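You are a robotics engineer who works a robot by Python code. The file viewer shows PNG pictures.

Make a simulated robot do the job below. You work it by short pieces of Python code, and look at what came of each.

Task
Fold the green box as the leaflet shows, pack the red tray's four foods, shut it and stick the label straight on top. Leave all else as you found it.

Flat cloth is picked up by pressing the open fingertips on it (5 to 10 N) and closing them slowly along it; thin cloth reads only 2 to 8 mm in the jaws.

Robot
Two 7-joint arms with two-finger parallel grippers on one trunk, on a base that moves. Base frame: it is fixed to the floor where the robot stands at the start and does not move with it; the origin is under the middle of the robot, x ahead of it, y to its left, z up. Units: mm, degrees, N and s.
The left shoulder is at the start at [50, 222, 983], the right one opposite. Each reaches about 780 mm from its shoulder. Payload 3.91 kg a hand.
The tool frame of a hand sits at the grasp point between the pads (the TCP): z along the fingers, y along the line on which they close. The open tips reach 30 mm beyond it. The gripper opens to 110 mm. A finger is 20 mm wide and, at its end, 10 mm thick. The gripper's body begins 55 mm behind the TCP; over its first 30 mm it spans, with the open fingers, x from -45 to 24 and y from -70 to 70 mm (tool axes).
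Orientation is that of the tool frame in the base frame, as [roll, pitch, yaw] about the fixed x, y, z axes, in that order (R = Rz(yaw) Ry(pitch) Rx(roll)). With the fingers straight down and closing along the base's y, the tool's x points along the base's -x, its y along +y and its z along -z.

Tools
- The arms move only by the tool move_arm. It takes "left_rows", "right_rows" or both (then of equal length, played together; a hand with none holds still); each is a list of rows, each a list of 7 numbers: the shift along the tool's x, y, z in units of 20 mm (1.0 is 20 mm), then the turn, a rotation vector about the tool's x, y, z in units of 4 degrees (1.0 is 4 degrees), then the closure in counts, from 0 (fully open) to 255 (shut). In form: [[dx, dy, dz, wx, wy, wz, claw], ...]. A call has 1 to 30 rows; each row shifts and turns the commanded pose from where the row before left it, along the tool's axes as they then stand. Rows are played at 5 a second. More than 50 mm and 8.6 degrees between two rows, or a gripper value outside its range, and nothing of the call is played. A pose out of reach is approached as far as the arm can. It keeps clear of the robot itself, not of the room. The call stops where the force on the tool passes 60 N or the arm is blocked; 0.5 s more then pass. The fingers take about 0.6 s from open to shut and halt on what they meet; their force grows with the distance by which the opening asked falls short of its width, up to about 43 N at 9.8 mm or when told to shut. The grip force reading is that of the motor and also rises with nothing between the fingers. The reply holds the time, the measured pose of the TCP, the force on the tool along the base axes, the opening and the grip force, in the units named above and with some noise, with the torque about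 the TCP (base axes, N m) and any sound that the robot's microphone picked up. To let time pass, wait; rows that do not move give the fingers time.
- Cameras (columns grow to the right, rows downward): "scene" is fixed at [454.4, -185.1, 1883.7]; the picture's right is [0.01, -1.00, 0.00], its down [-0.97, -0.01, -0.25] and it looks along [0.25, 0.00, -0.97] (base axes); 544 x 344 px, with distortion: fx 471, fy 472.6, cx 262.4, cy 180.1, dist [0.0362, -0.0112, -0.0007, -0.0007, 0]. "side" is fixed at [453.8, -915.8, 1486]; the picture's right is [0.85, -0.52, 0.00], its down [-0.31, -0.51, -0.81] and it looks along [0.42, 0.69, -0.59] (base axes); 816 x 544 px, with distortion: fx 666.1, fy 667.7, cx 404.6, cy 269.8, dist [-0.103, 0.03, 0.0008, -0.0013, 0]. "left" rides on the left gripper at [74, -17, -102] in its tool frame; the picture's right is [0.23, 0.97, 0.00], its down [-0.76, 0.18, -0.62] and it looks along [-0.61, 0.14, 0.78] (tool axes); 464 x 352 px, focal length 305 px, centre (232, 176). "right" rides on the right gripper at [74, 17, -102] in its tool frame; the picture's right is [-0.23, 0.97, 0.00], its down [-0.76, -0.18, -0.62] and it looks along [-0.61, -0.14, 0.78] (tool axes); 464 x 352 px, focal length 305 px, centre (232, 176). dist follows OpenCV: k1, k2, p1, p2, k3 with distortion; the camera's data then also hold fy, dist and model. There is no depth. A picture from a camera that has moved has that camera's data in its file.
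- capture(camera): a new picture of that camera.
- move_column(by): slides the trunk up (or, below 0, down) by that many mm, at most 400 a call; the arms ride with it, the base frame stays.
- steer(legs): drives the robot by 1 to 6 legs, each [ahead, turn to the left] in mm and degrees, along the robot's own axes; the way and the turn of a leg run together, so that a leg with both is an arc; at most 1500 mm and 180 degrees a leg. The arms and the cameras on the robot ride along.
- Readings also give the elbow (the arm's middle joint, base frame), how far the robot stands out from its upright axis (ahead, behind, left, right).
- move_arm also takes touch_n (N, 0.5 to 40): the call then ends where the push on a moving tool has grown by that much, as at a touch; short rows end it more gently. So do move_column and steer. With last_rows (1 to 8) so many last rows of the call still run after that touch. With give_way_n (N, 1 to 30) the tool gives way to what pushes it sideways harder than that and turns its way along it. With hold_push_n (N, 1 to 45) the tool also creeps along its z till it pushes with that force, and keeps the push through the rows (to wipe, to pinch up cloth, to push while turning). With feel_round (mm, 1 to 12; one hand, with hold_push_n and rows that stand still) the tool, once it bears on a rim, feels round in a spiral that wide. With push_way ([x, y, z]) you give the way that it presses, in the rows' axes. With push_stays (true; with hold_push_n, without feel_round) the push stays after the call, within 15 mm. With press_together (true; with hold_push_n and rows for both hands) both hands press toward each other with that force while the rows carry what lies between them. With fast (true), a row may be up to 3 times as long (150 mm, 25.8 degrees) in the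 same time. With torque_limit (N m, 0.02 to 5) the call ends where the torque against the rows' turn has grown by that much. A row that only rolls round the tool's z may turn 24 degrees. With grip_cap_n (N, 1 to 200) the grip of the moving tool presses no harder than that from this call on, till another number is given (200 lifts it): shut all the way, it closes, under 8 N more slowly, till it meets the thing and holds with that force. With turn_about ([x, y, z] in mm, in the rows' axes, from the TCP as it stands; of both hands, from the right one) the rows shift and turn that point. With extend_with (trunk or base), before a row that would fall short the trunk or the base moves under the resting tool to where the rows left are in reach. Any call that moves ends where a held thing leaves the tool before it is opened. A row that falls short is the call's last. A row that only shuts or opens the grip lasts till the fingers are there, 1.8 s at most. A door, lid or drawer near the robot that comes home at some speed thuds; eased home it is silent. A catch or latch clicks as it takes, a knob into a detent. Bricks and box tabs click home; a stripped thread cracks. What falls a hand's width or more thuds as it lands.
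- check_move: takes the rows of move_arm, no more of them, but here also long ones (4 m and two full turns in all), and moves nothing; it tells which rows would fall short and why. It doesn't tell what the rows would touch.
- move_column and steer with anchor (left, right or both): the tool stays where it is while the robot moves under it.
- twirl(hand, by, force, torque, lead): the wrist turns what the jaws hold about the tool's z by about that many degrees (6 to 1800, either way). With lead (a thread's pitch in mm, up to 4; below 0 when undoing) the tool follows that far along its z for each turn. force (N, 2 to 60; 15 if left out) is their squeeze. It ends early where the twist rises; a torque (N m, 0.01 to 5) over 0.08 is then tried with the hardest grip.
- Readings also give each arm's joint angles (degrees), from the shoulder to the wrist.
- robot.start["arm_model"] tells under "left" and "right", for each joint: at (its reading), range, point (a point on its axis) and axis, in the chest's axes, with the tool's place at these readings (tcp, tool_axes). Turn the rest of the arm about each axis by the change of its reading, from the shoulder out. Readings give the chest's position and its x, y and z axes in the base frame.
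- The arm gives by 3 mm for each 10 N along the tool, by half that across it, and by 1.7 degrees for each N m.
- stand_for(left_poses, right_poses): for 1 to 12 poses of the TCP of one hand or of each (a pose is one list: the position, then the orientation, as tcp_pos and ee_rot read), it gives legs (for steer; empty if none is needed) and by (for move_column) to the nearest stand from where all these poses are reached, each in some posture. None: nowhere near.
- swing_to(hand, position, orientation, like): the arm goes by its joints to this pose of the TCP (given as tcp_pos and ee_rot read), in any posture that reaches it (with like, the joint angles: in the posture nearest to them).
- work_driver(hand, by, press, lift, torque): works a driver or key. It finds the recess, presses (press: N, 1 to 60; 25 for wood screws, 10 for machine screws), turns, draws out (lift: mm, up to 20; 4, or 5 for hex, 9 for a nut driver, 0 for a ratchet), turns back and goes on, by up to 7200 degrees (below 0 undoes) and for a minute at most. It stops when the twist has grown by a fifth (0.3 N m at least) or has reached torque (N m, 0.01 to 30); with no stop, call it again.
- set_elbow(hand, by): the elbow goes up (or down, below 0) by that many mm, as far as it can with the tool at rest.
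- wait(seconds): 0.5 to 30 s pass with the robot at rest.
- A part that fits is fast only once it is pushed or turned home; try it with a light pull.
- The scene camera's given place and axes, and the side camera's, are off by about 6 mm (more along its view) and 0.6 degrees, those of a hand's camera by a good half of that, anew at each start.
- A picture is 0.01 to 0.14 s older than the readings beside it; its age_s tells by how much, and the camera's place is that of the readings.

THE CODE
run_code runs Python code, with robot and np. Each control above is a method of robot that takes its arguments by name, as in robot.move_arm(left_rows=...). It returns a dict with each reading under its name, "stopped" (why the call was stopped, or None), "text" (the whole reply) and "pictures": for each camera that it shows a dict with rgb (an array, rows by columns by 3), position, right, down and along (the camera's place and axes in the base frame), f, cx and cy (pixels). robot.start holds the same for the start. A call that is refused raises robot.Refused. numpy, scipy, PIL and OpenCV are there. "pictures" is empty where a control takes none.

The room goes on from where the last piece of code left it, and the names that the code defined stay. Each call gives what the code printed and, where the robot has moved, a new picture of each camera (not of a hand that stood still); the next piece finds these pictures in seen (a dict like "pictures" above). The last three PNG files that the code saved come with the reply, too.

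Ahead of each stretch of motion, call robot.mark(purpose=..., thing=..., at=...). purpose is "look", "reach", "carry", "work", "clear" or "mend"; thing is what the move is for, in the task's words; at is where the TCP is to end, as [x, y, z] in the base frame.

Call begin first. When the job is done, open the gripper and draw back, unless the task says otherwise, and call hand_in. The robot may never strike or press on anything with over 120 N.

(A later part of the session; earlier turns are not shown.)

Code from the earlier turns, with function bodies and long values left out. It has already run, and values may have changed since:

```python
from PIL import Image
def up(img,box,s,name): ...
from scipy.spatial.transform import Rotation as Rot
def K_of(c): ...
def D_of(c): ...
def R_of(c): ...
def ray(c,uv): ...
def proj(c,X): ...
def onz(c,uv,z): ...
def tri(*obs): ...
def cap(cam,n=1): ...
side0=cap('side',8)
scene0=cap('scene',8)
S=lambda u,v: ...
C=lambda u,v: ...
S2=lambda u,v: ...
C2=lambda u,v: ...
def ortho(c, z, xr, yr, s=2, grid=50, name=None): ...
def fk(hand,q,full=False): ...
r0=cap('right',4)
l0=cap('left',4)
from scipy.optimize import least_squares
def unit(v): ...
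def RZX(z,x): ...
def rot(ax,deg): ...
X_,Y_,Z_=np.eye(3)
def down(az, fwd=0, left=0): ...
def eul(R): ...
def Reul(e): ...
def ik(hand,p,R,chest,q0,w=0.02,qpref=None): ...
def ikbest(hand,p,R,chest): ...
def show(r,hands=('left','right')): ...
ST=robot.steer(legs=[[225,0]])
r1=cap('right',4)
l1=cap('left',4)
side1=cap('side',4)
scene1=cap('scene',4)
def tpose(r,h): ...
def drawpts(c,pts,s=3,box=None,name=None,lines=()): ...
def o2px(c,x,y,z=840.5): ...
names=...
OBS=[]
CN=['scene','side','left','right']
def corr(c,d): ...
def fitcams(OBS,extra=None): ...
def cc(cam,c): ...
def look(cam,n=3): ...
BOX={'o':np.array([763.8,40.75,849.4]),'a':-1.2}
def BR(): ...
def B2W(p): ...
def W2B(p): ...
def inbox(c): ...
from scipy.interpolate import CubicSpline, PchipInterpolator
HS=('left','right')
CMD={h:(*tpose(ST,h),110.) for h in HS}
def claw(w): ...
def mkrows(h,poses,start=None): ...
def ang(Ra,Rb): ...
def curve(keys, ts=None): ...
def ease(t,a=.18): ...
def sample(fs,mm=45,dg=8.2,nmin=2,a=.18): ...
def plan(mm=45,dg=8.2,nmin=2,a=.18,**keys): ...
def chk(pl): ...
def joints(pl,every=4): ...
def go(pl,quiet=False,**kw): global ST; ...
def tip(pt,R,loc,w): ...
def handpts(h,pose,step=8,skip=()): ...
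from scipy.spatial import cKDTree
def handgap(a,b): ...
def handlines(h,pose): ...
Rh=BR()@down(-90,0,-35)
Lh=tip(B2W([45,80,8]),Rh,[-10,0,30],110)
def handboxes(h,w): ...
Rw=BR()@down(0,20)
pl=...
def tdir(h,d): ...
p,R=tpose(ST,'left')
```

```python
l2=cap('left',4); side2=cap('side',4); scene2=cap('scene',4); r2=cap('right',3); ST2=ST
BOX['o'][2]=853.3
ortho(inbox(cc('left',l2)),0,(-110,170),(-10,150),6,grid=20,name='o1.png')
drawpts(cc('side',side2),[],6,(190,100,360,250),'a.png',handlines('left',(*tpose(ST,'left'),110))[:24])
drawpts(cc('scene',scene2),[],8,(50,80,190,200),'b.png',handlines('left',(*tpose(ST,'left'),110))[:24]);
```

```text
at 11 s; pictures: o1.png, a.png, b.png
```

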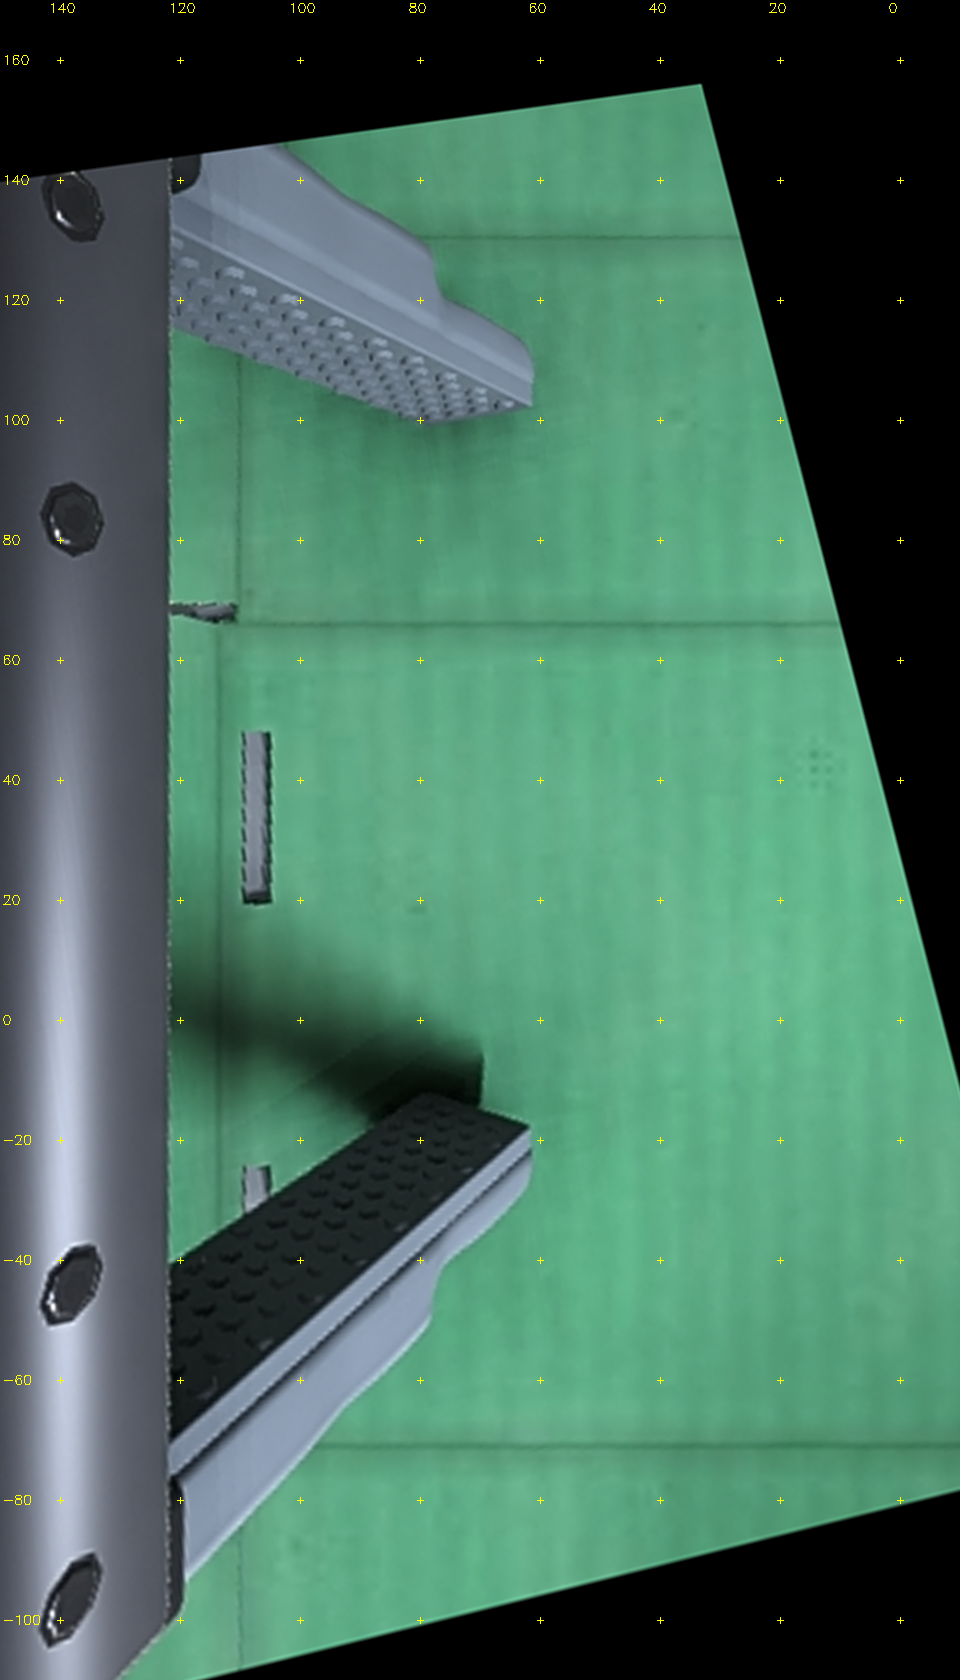

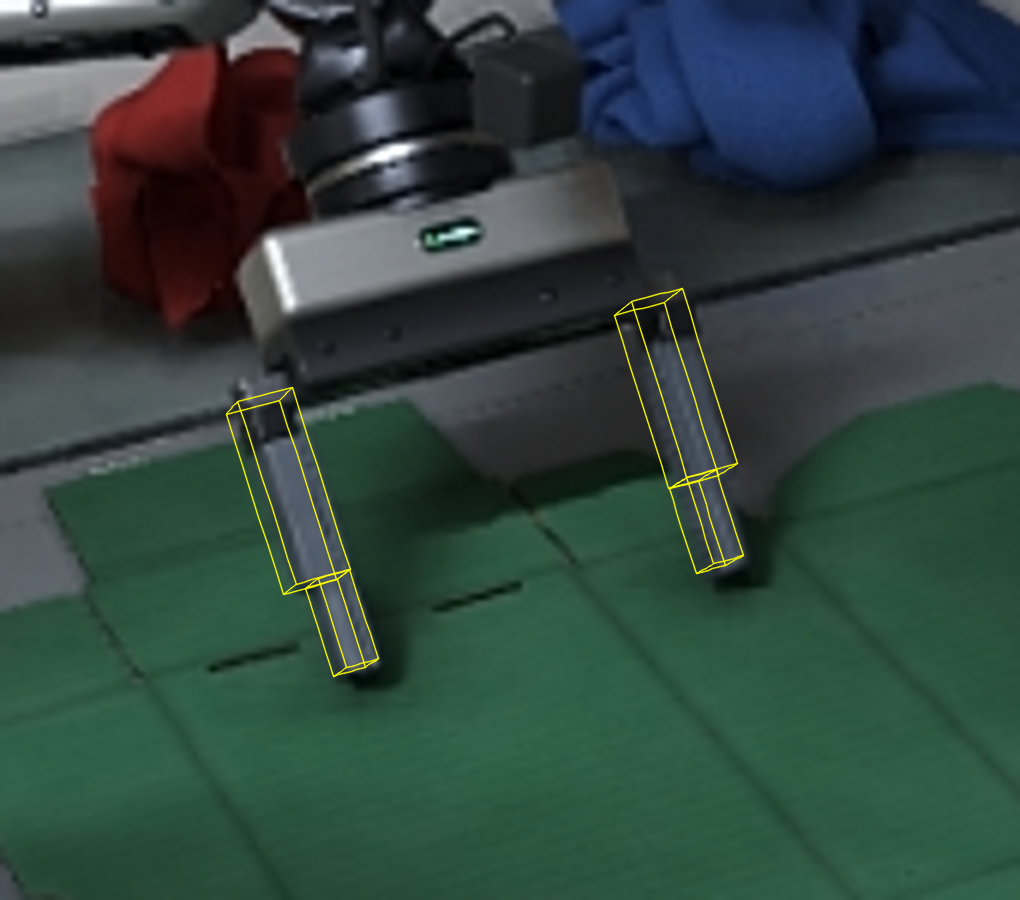

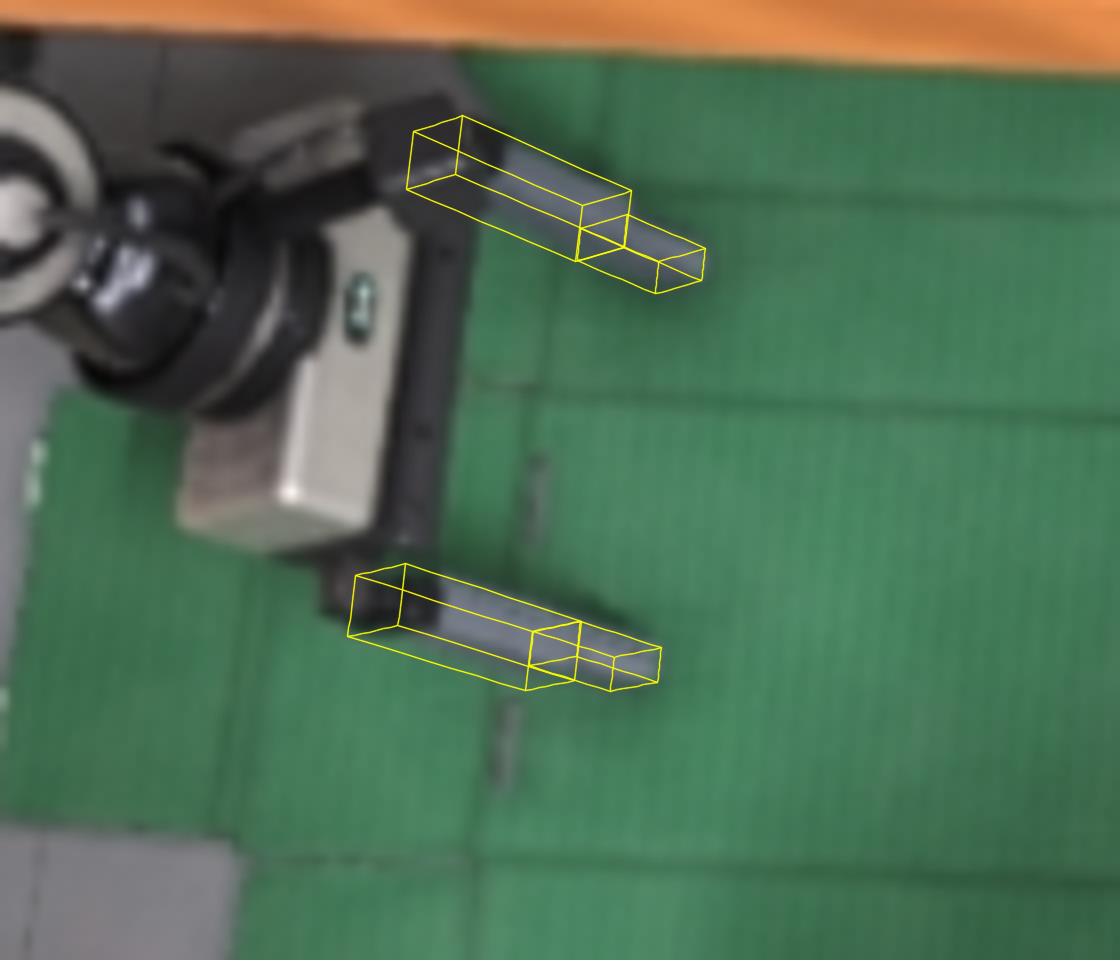

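```python
l2c=cc('left',l2)
for n,(u,v) in [('slotLB',(33.7,107.2)),('baseBL',(66,113.7)),('baseFL',(-70.8,113.3))]: OBS.append(('left',l2,n,proj(l2c,B2W([u,v,0]))[0],1.))
p2,R2=tpose(ST2,'left')
for X,(u,v) in [(p2+R2@[10,60,30],(363,664)),(p2+R2@[10,-60,30],(726,562))]: OBS.append(('side',side2,X,np.array([190+u/6,100+v/6]),.7))
for X,(u,v) in [(p2+R2@[10,60,30],(660,667)),(p2+R2@[10,-60,30],(703,266))]: OBS.append(('scene',scene2,X,np.array([50+u/8,80+v/8]),.6))
s=fitcams(OBS); print('free z',s.x[24],np.sqrt(np.mean(s.fun**2)))
s=fitcams(OBS,lambda x:[(x[24]-853.3)/.5]); x=s.x
CAL={n:x[6*i:6*i+6] for i,n in enumerate(CN)}
for n in CN: print(n,CAL[n].round(2))
print('z',x[24],'rms',np.sqrt(np.mean(s.fun**2)))
FP={n:x[25+2*i:27+2*i] for i,n in enumerate(names)}
for n in names: print(n,FP[n].round(1))
ctr=np.mean([FP[n] for n in ('LtipB','LtipF','RtipB','RtipF','slotLB','slotLF','slotRB','slotRF')],0)
d=(FP['LtipB']+FP['LtipF']-FP['RtipB']-FP['RtipF'])/2
print(ctr,np.degrees(np.arctan2(-d[0],d[1])),np.linalg.norm(d)/2,np.linalg.norm(FP['baseBL']-FP['baseFL']),np.linalg.norm(FP['baseBL']-FP['baseBR']))
```

```text
free z 851.0291781338119 0.6834553277716227
scene [ 0.11  0.86 -1.25  0.06 -0.35  0.54]
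side [ 1.42 -1.26  6.02 -0.12  0.43  0.19]
left [ 2.89 -0.62 -0.2   0.22 -0.17  0.05]
right [-0.95 -4.71 -0.08  0.2  -0.08 -0.41]
z 852.382294947248 rms 0.7195879106765656
LtipB [830.1 287. ]
LtipF [703.9 289.3]
slotLB [800.5 147.1]
slotLF [728.6 148.9]
baseFL [695.3 155. ]
baseBL [832.8 152.1]
notch [638.9  44.4]
RtipB [ 820.4 -207.3]
RtipF [ 694.7 -205.3]
slotRB [797.1 -66. ]
slotRF [724.3 -65.2]
baseFR [691.5 -70.5]
baseBR [829.3 -72.3]
lidR [894.3 -63.8]
[762.44973755  41.06321789] -1.0980104168318174 247.27222183414852 137.52941276513465 224.48350251514293
at 11 s; pictures: none, as the robot has not moved
```

```python
BOX={'o':np.array([762.4,41.1,852.6]),'a':-1.1}
p0,R0,_=CMD['left']; tgt=p0+[-115,-12,0]
robot.mark(purpose='work',thing='green box blank',at=list(tgt.round()))
r=go(plan(left=[(tgt,R0,110)],mm=14,a=.25),hold_push_n=10,push_way=tdir('left',-Z_),push_stays=True)
BOX['o']=BOX['o']+np.r_[(np.array(ST['left_tcp_pos'])-p0)[:2],0]
# fold model
def model(A):
    g=lambda k:A.get(k,0.)
    Pn={}
    def T(R,o): return (R,np.array(o,float))
    def child(par,o,ax,deg): R,t=par; return (R@rot(ax,deg),t+R@np.array(o,float))
    def put(n,fr,pts): Pn[n]=np.array([[a,b,0] for a,b in pts],float)@fr[0].T+fr[1]; FR[n]=fr
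    FR={}; b=T(np.eye(3),[0,0,0]); U,V,H=68.8,112.2,64.6
    put('base',b,[(-U,-V),(U,-V),(U,V),(-U,V)])
    for n,su in (('F',-1),('B',1)):
        w=child(b,[su*U,0,0],Y_*-su,g(n)); put(n,w,[(0,-109.8),(su*H,-109.8),(su*H,109.8),(0,109.8)])
        for m,sv in (('L',1),('R',-1)):
            e=child(w,[0,sv*109.8,0],X_*sv,g('e'+n+m)); put('e'+n+m,e,[(su*3.5,0),(su*63,0),(su*60.5,sv*38),(su*47.2,sv*64.2),(su*3.5,sv*64.2)])
    l=child(FR['B'],[H,0,0],-Y_,g('lid')); put('lid',l,[(0,-101),(134,-101),(134,101),(0,101)])
    t=child(l,[134,0,0],-Y_,g('tuck')); put('tuck',t,[(0,-96.5),(44,-96.5),(54,-92),(58,-80),(58,80),(54,92),(44,96.5),(0,96.5)])
    for m,sv in (('L',1),('R',-1)):
        f=child(l,[0,sv*101,0],X_*sv,g('f'+m)); put('f'+m,f,[(3,0),(4,sv*10),(12,sv*24),(26,sv*36),(57,sv*56),(108,sv*56),(130,0)])
        o=child(b,[0,sv*V,0],X_*sv,g('o'+m)); put('o'+m,o,[(-70,0),(-70,sv*66),(70,sv*66),(70,0)])
        s_=child(o,[0,sv*66,0],X_*sv,g('i'+m)/2); put('s'+m,s_,[(-66,0),(-66,sv*6),(66,sv*6),(66,0)])
        i_=child(s_,[0,sv*6,0],X_*sv,g('i'+m)/2); put('i'+m,i_,[(-66,0),(-63,sv*63.1),(63,sv*63.1),(66,0)])
    model.FR=FR
    return Pn
def mlines(A,only=None): return [B2W(np.vstack([v,v[:1]])) for k,v in model(A).items() if only is None or k in only]
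ANG={}
def overlay(A=None,cams=('side','scene'),only=None,n=2,z=None):
    A=ANG if A is None else A; out={}
    for cam in cams:
        c=look(cam,n); out[cam]=c
        box,s_={'side':((60,40,480,370),3),'scene':((20,70,330,300),4)}.get(cam,(None,3))
        drawpts(c,[],s_,box,cam+'.png',mlines(A,only))
    return out
V=overlay(cams=('side','scene','right'))
```

```text
t 13.5 stopped: None
  left [696.8 116.8 882.5] [-179.9  -35.3  -91. ] F [3.6 0.6 8.2] M [-0.07  0.2   0.04] w 109.9 g 0.0 q [103.  46. -98.  94. -55.  66. -49.]
  chest [223.4, 0.3, 982.7] ["left joints allow a turn about the tool's z of: [130.0, -250.0]"]
at 13 s; pictures: scene, left, side, side.png, scene.png, right.png
```

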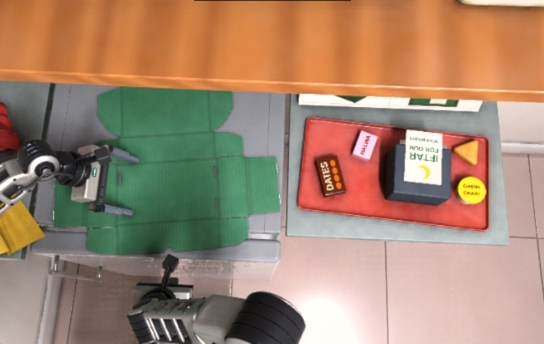

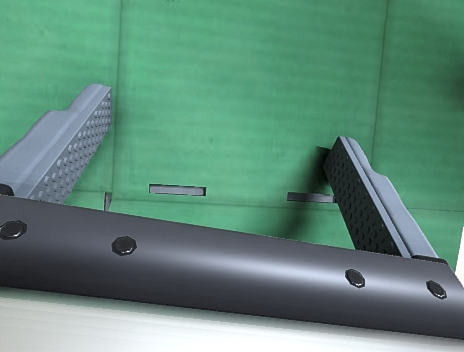

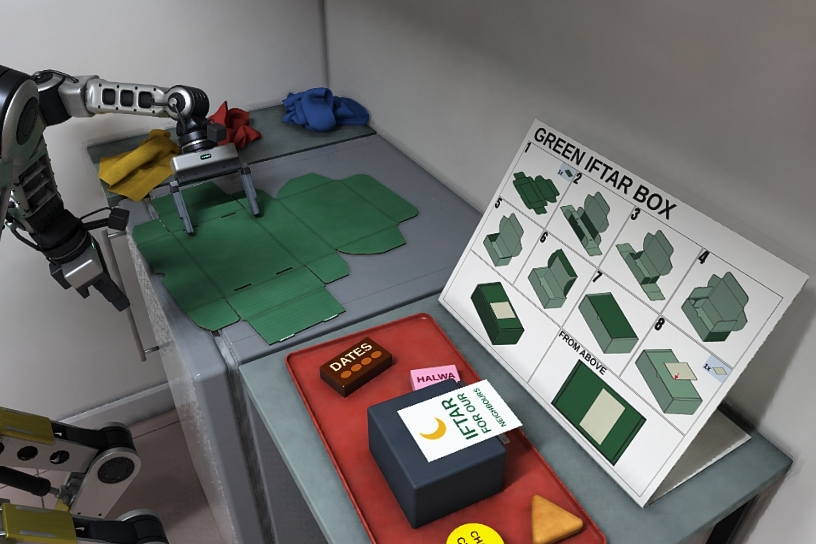

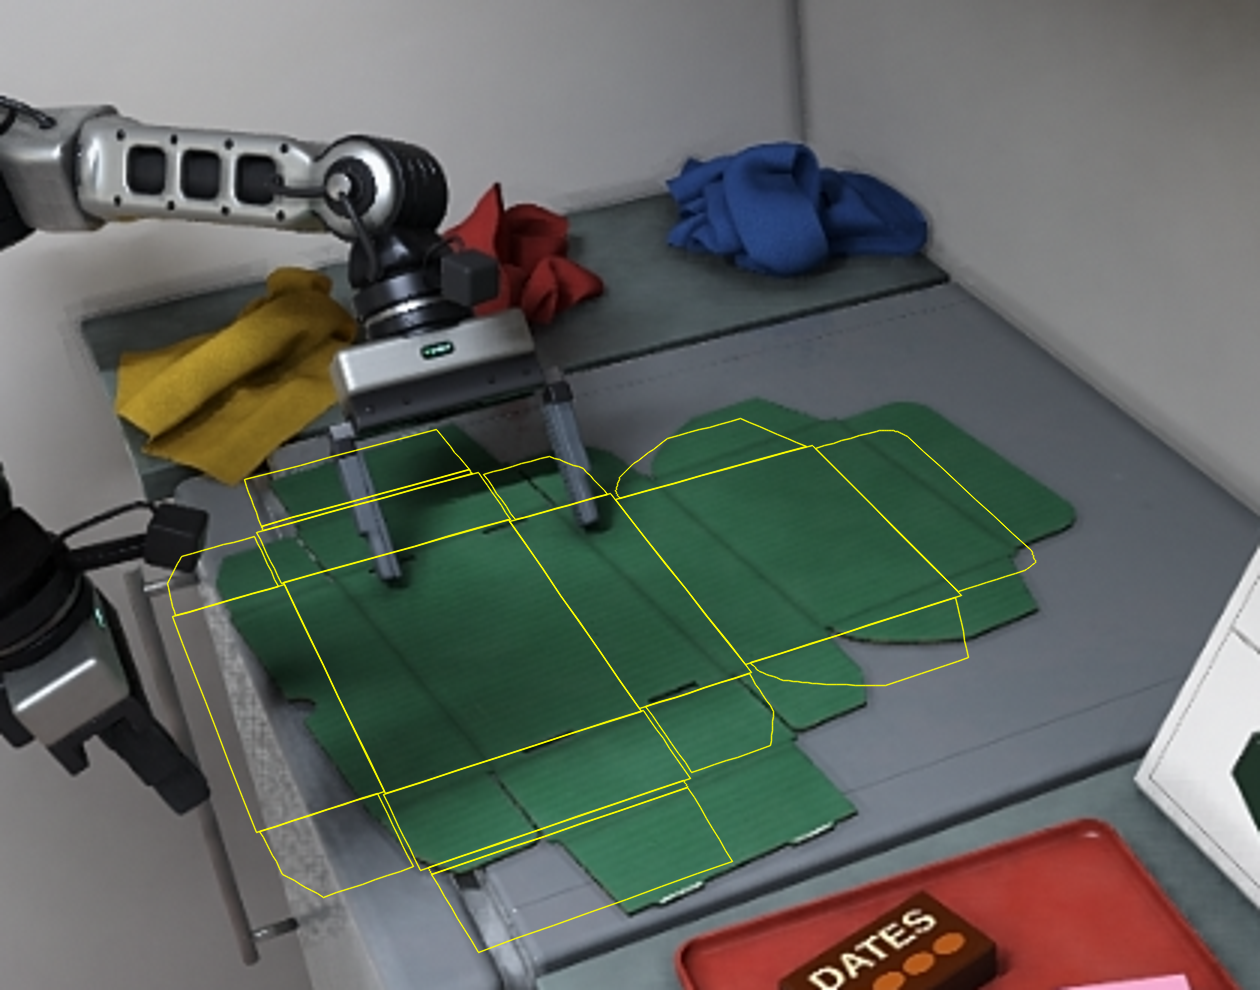

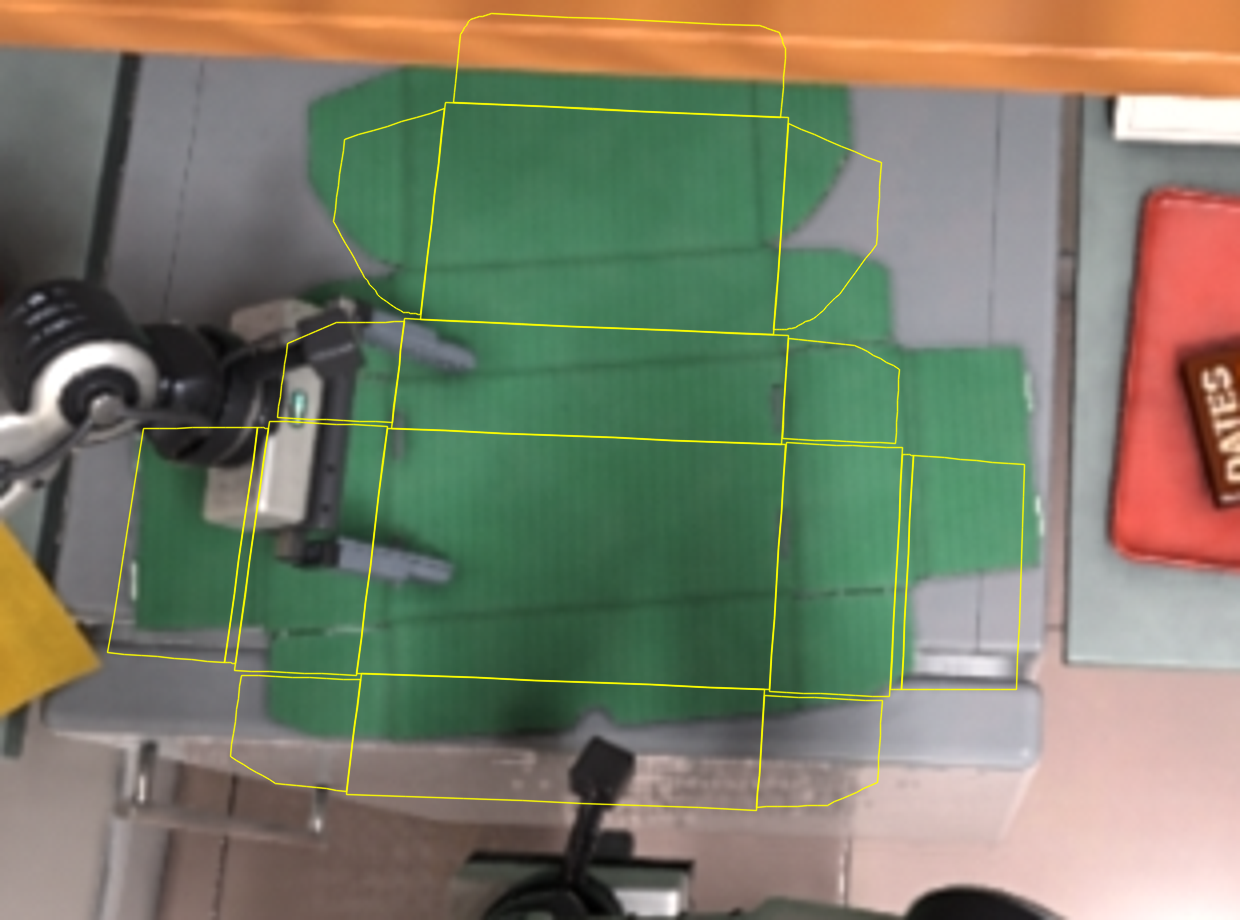

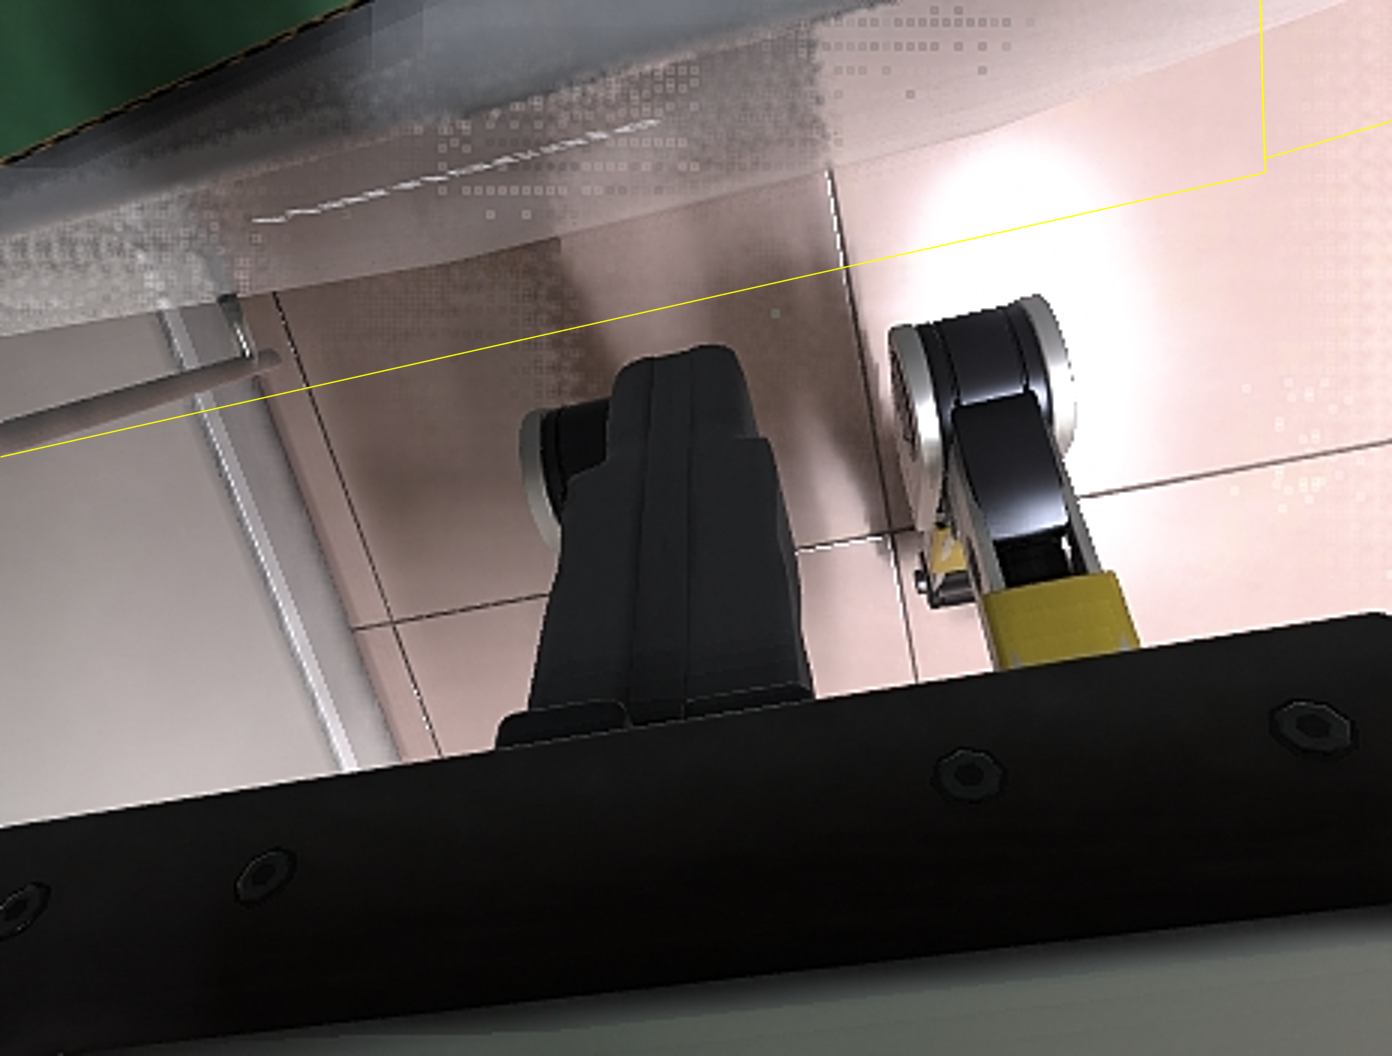

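```python
VB={'side':((60,40),3),'scene':((20,70),4),'left':((0,0),3),'right':((0,0),3)}
def px(cam,u,v,vb=None): (x0,y0),s_=vb or VB[cam]; return np.array([x0+u/s_,y0+v/s_])
def fitbox(picks,free=(),pose=True,A=None,V_=None,apply=True):
    # picks: (cam,panel,(a,b) in the panel's own frame,pixel)
    A=dict(ANG if A is None else A); V_=V_ or V
    def f(x):
        o=np.r_[x[:2],BOX['o'][2]]; Rz=rot(Z_,x[2]); A2=dict(A); A2.update(zip(free,x[3:])); model(A2); res=[]
        for cam,pn,ab,uv in picks:
            R,t=model.FR[pn]; X=Rz@(R@np.r_[ab,0]+t)+o; c=V_[cam]
            res+=list((proj(c,X)[0]-uv)*np.linalg.norm(X-c['position'])/c['f'])
        res+=list((x[:3]-x0[:3])*(1e-3 if pose else 1e3))
        return np.array(res)
    x0=np.r_[BOX['o'][:2],BOX['a'],[A.get(k,0.) for k in free]]
    s=least_squares(f,x0); print('pose',s.x[:3].round(1),dict(zip(free,s.x[3:].round(1))),'res mm',s.fun[:-3].round(1))
    if apply: BOX['o'][:2]=s.x[:2]; BOX['a']=s.x[2]; ANG.update(zip(free,s.x[3:]))
    return s.x
pk=[('scene','base',ab,px('scene',*uv)) for ab,uv in [((63,-247.3),(1022,348)),((-63,-247.3),(1040,567)),((68.8,-112.2),(783,353)),((-68.8,-112.2),(794,595)),((-123,0),(597,710)),((133.4,-101),(764,245)),((133.4,101),(410,270)),((-63,247.3),(135,628)),((-68.8,112.2),(376,627))]]
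pk+=[('side','base',ab,px('side',*uv)) for ab,uv in [((-63,-247.3),(628,911)),((63,-247.3),(857,810)),((36.5,-106.2),(672,692))]]
fitbox(pk)
V=overlay(cams=('side','scene','left'))
print(B2W([[-133.4,110,0],[-133.4,0,0],[-133.4,-110,0]]).round(1))
```

```text
pose [689.1  24.5   5.3] {} res mm [-0.9  0.5 -1.1 -0.7  0.6  1.   1.  -1.2 -1.7 -2.3 -2.7  2.5 -1.4  0.8
  0.1  0.4  5.8 -3.1 -0.9  1.2 -1.1  0.1 -0.4  0.5]
[[546.1 121.6 852.6]
 [556.3  12.1 852.6]
 [566.5 -97.4 852.6]]
at 13 s; pictures: side.png, scene.png, left.png
```

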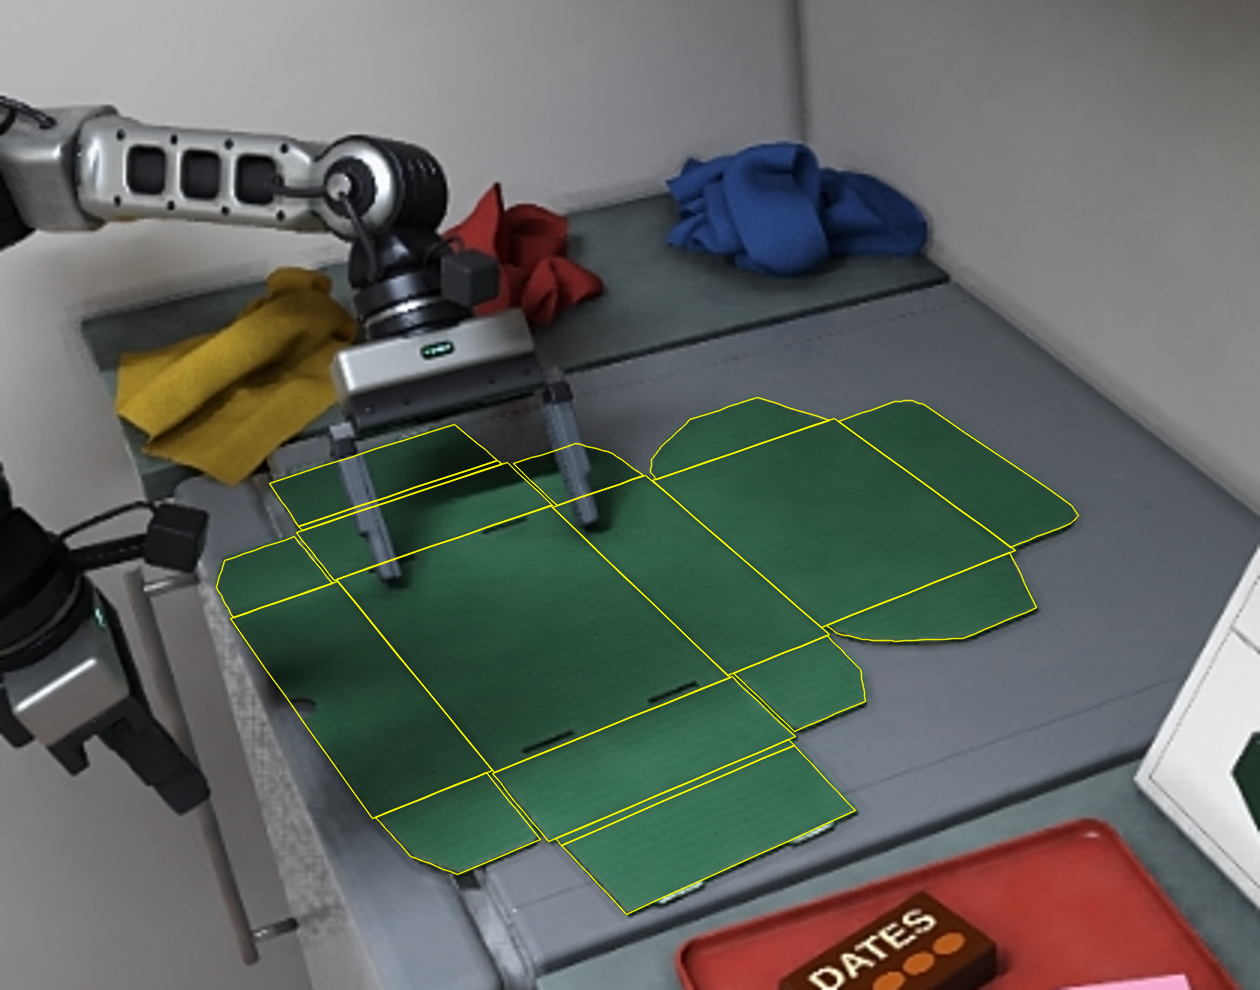

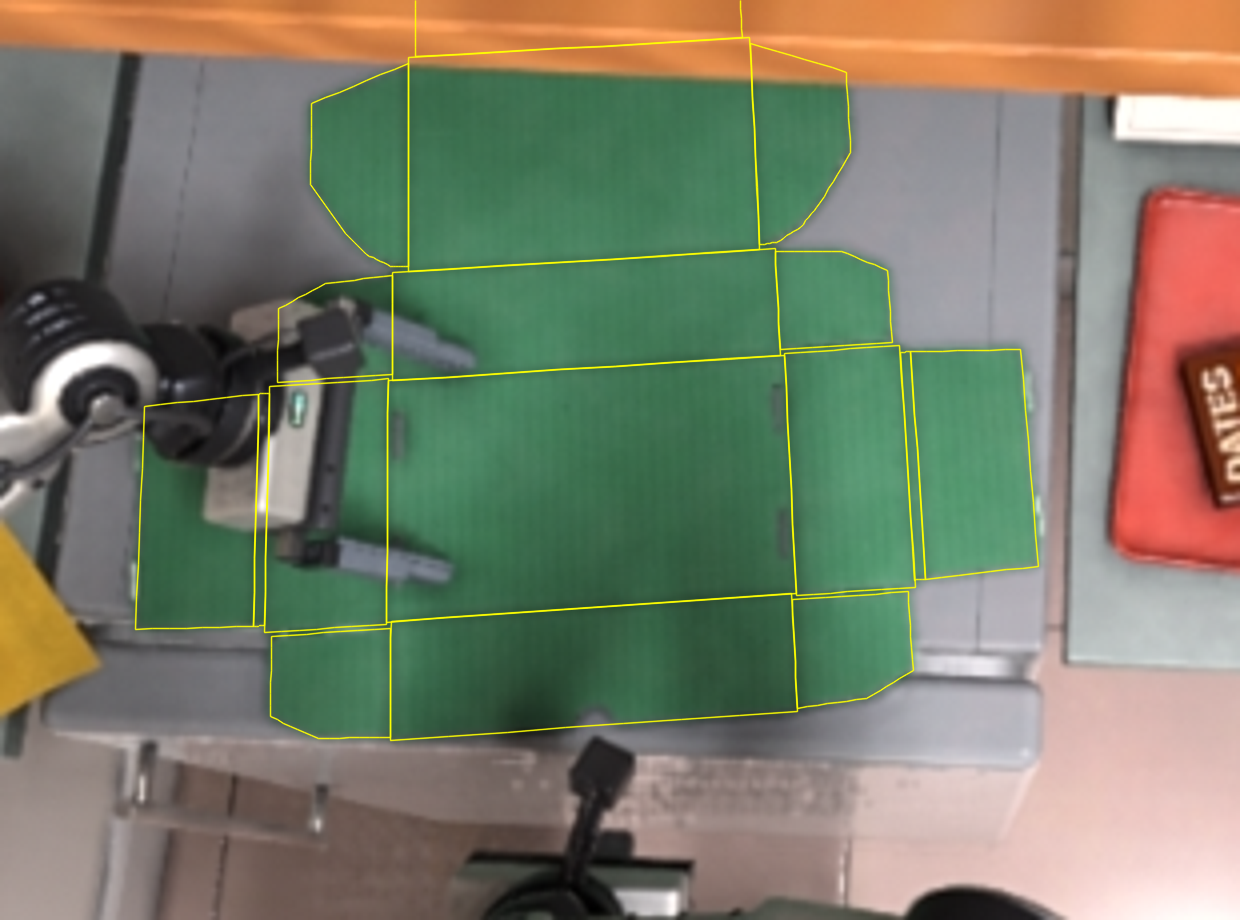

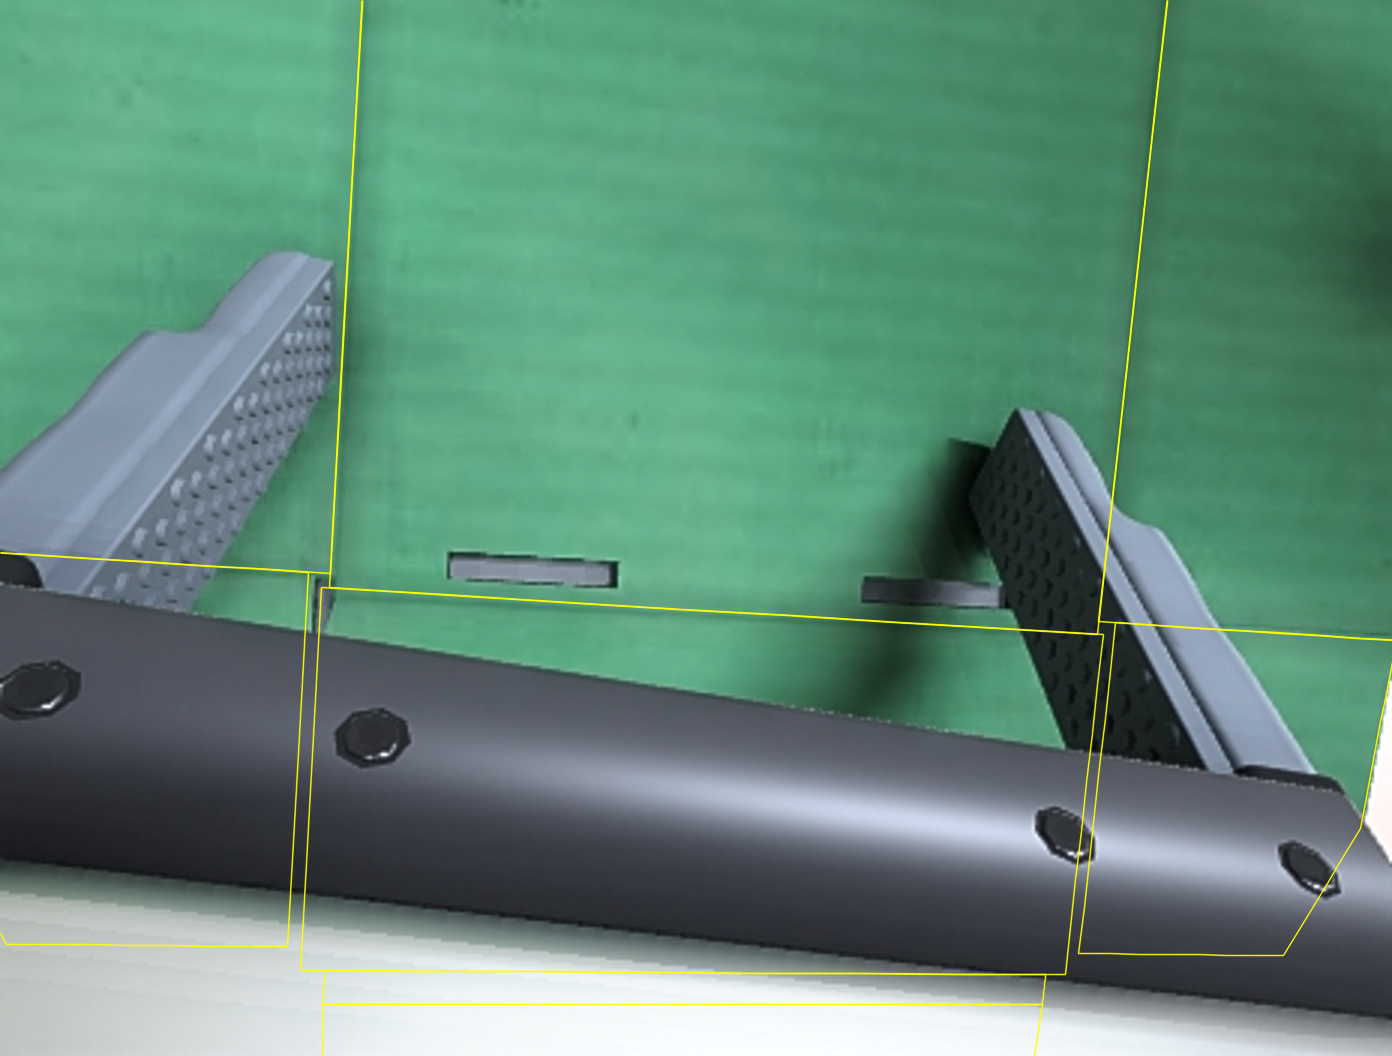

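```python
rowsim=[]
for z in (852,842):
    rowsim.append(np.hstack([ortho(cc(n,c),z,(520,640),yr,3,grid=20) for n,c,yr in (('scene',scene0,(190,330)),('left',l0,(190,330)),('left',l1,(190,330)),('side',side0,(190,330)))]))
    rowsim.append(np.hstack([ortho(cc(n,c),z,(520,640),yr,3,grid=20) for n,c,yr in (('scene',scene1,(-260,-120)),('right',r0,(-260,-120)),('right',r1,(-260,-120)),('side',side0,(-260,-120)))]))
Image.fromarray(np.vstack([rowsim[0],rowsim[2],rowsim[1],rowsim[3]])).save('o1.png')
```

```text
at 13 s; pictures: o1.png
```

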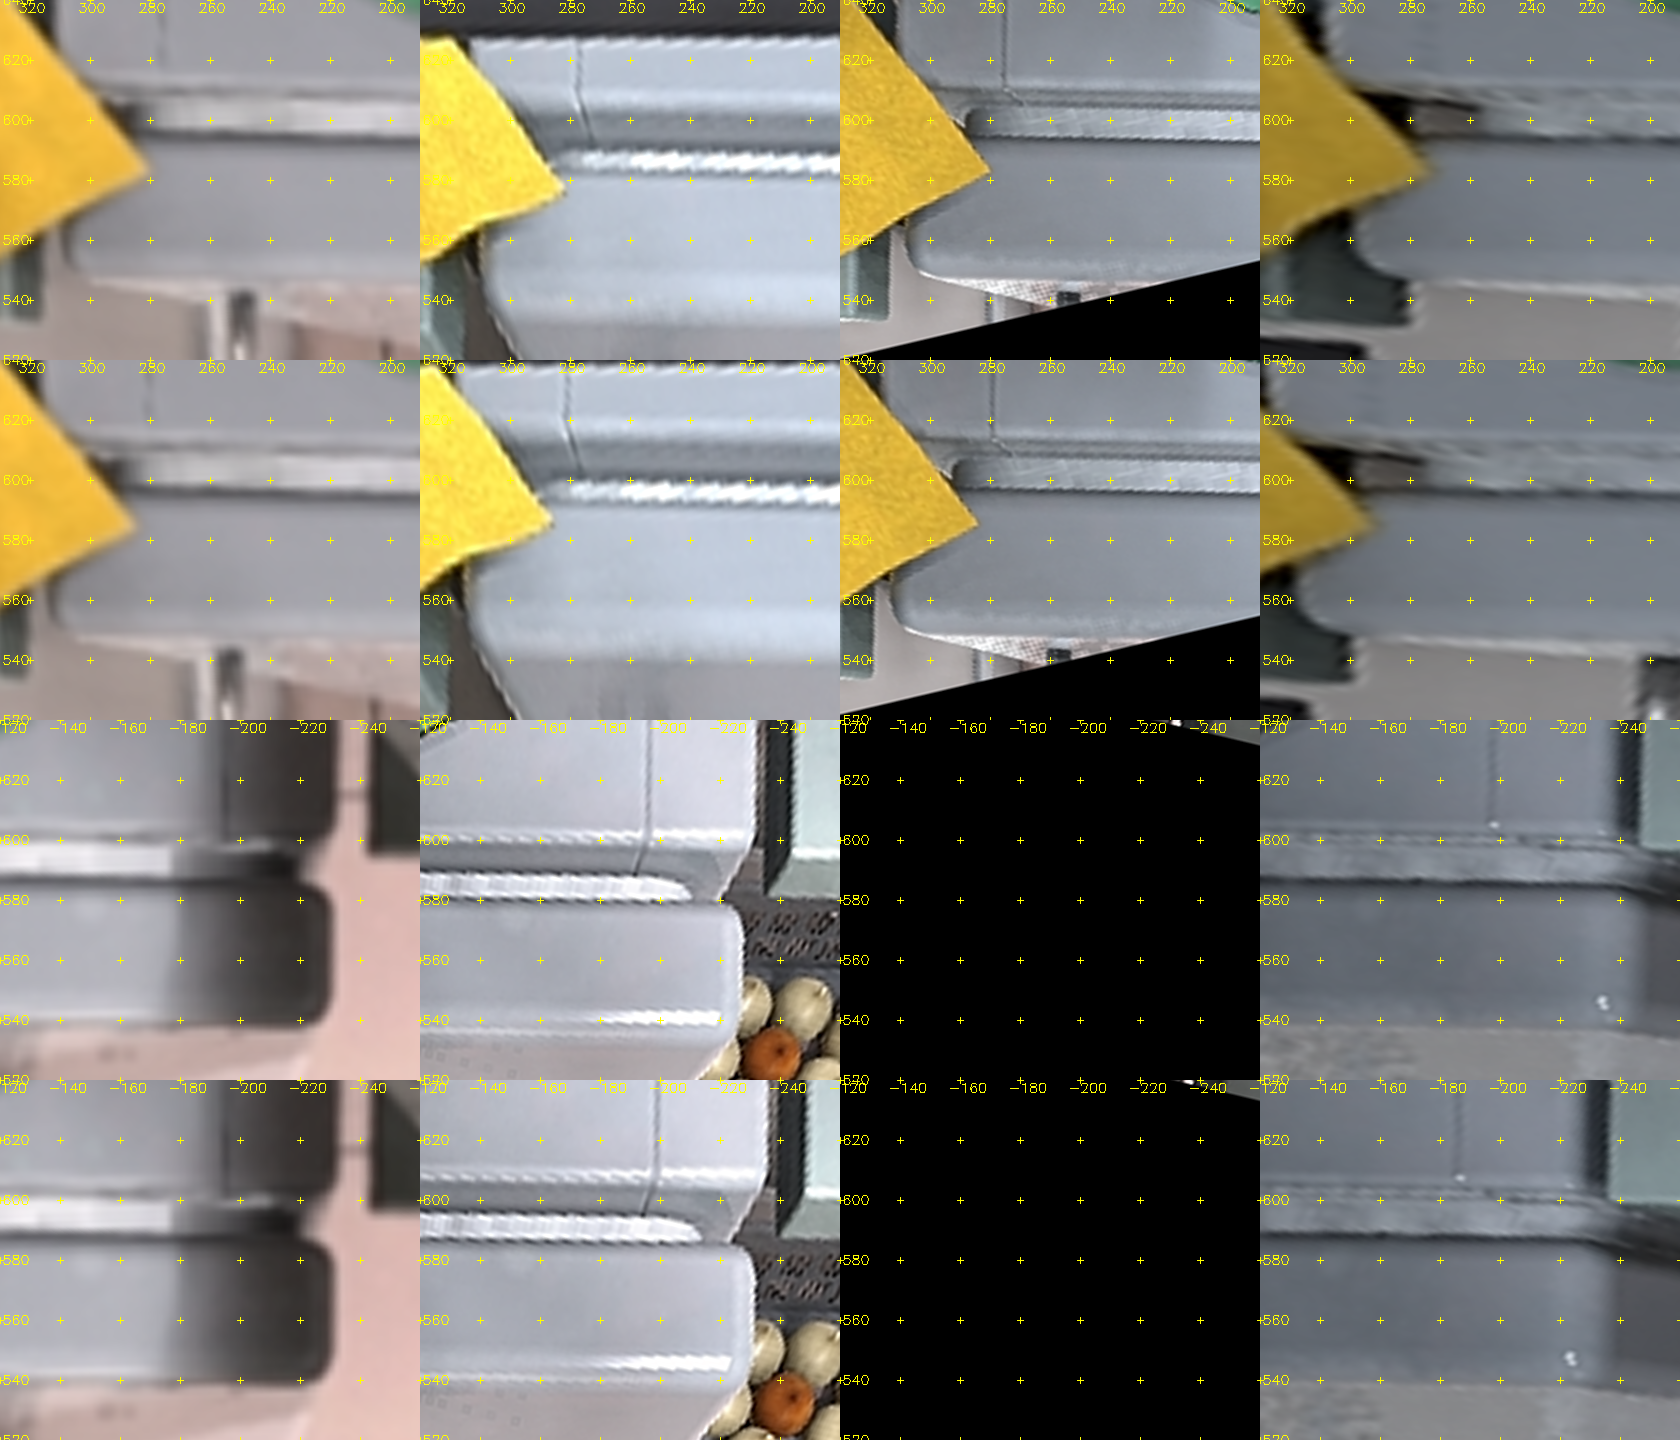

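```python
robot.mark(purpose='work',thing='green box blank',at=list(CMD['left'][0].round()))
r=go({'left':[CMD['left']]*2},hold_push_n=20,push_way=tdir('left',-Z_),push_stays=True)
def fpose(u,z,tilt,w,d=0,v=-24):
    # point of the near pad, d mm up from its tip, at box point (u,v,z)
    R=BR()@down(90,tilt); return tip(B2W([u,v,z]),R,[0,-w/2,30-d],w)
pre=fpose(-133.4-7,-5,10,90)
pl=plan(right=[(CMD['right'][0]+[8,-4,38],down(25,16),15),(pre[0]+[-12,0,26],down(72,11),70),(pre[0]+[-3,0,12],pre[1],90),pre],mm=30)
chk(pl); print([round(min(v[:,2].min() for v in handpts('right',q).values())) for q in pl['right']],[round(handgap(CMD['left'],q)) for q in pl['right']][::3])
robot.mark(purpose='reach',thing='front wall of the green box',at=list(pre[0].round()))
r=go(pl)
if not r['stopped'] and abs(r['right_wrist_force'][2])<2.5:
    r=go(plan(right=[fpose(-133.4+5,-5,10,90)],mm=2.5,a=0),touch_n=3)
    p,R=tpose(ST,'right'); print('pad point in box frame',W2B(p+R@[0,-45,30-4.5]))
V=overlay(cams=('side','right'))
```

```text
t 14.2 stopped: None
  left [696.8 117.  882.2] [-179.9  -35.7  -91.2] F [ 1.8  1.4 19. ] M [-0.11  0.39  0.01] w 109.9 g 0.0 q [103.  46. -98.  94. -55.  66. -50.]
  chest [222.8, -1.4, 983.9] ["left joints allow a turn about the tool's z of: [130.0, -250.0]"]
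20 rows: every row is in reach
[826, 830, 837, 846, 854, 860, 863, 866, 868, 870, 871, 872, 873, 873, 872, 869, 864, 859, 851, 846] [155, 152, 136, 107, 76, 81, 68]
  err right [ 1.1  1.4 -0.3] 0.6
t 19.4 stopped: None
  right [591.6  -7.4 884.7] [ 1.706e+02 -1.000e-01  9.550e+01] F [-2.9 -0.6  3.2] M [-0.04  0.31 -0.05] w 90.2 g 1.5 q [ 124.   16. -108.  110.  -70.   72.   -8.]
  chest [222.4, -1.5, 984.2] ["right joints allow a turn about the tool's z of: [220.0, -160.0]"]
at 19 s; pictures: scene, right, side, side.png, right.png
```

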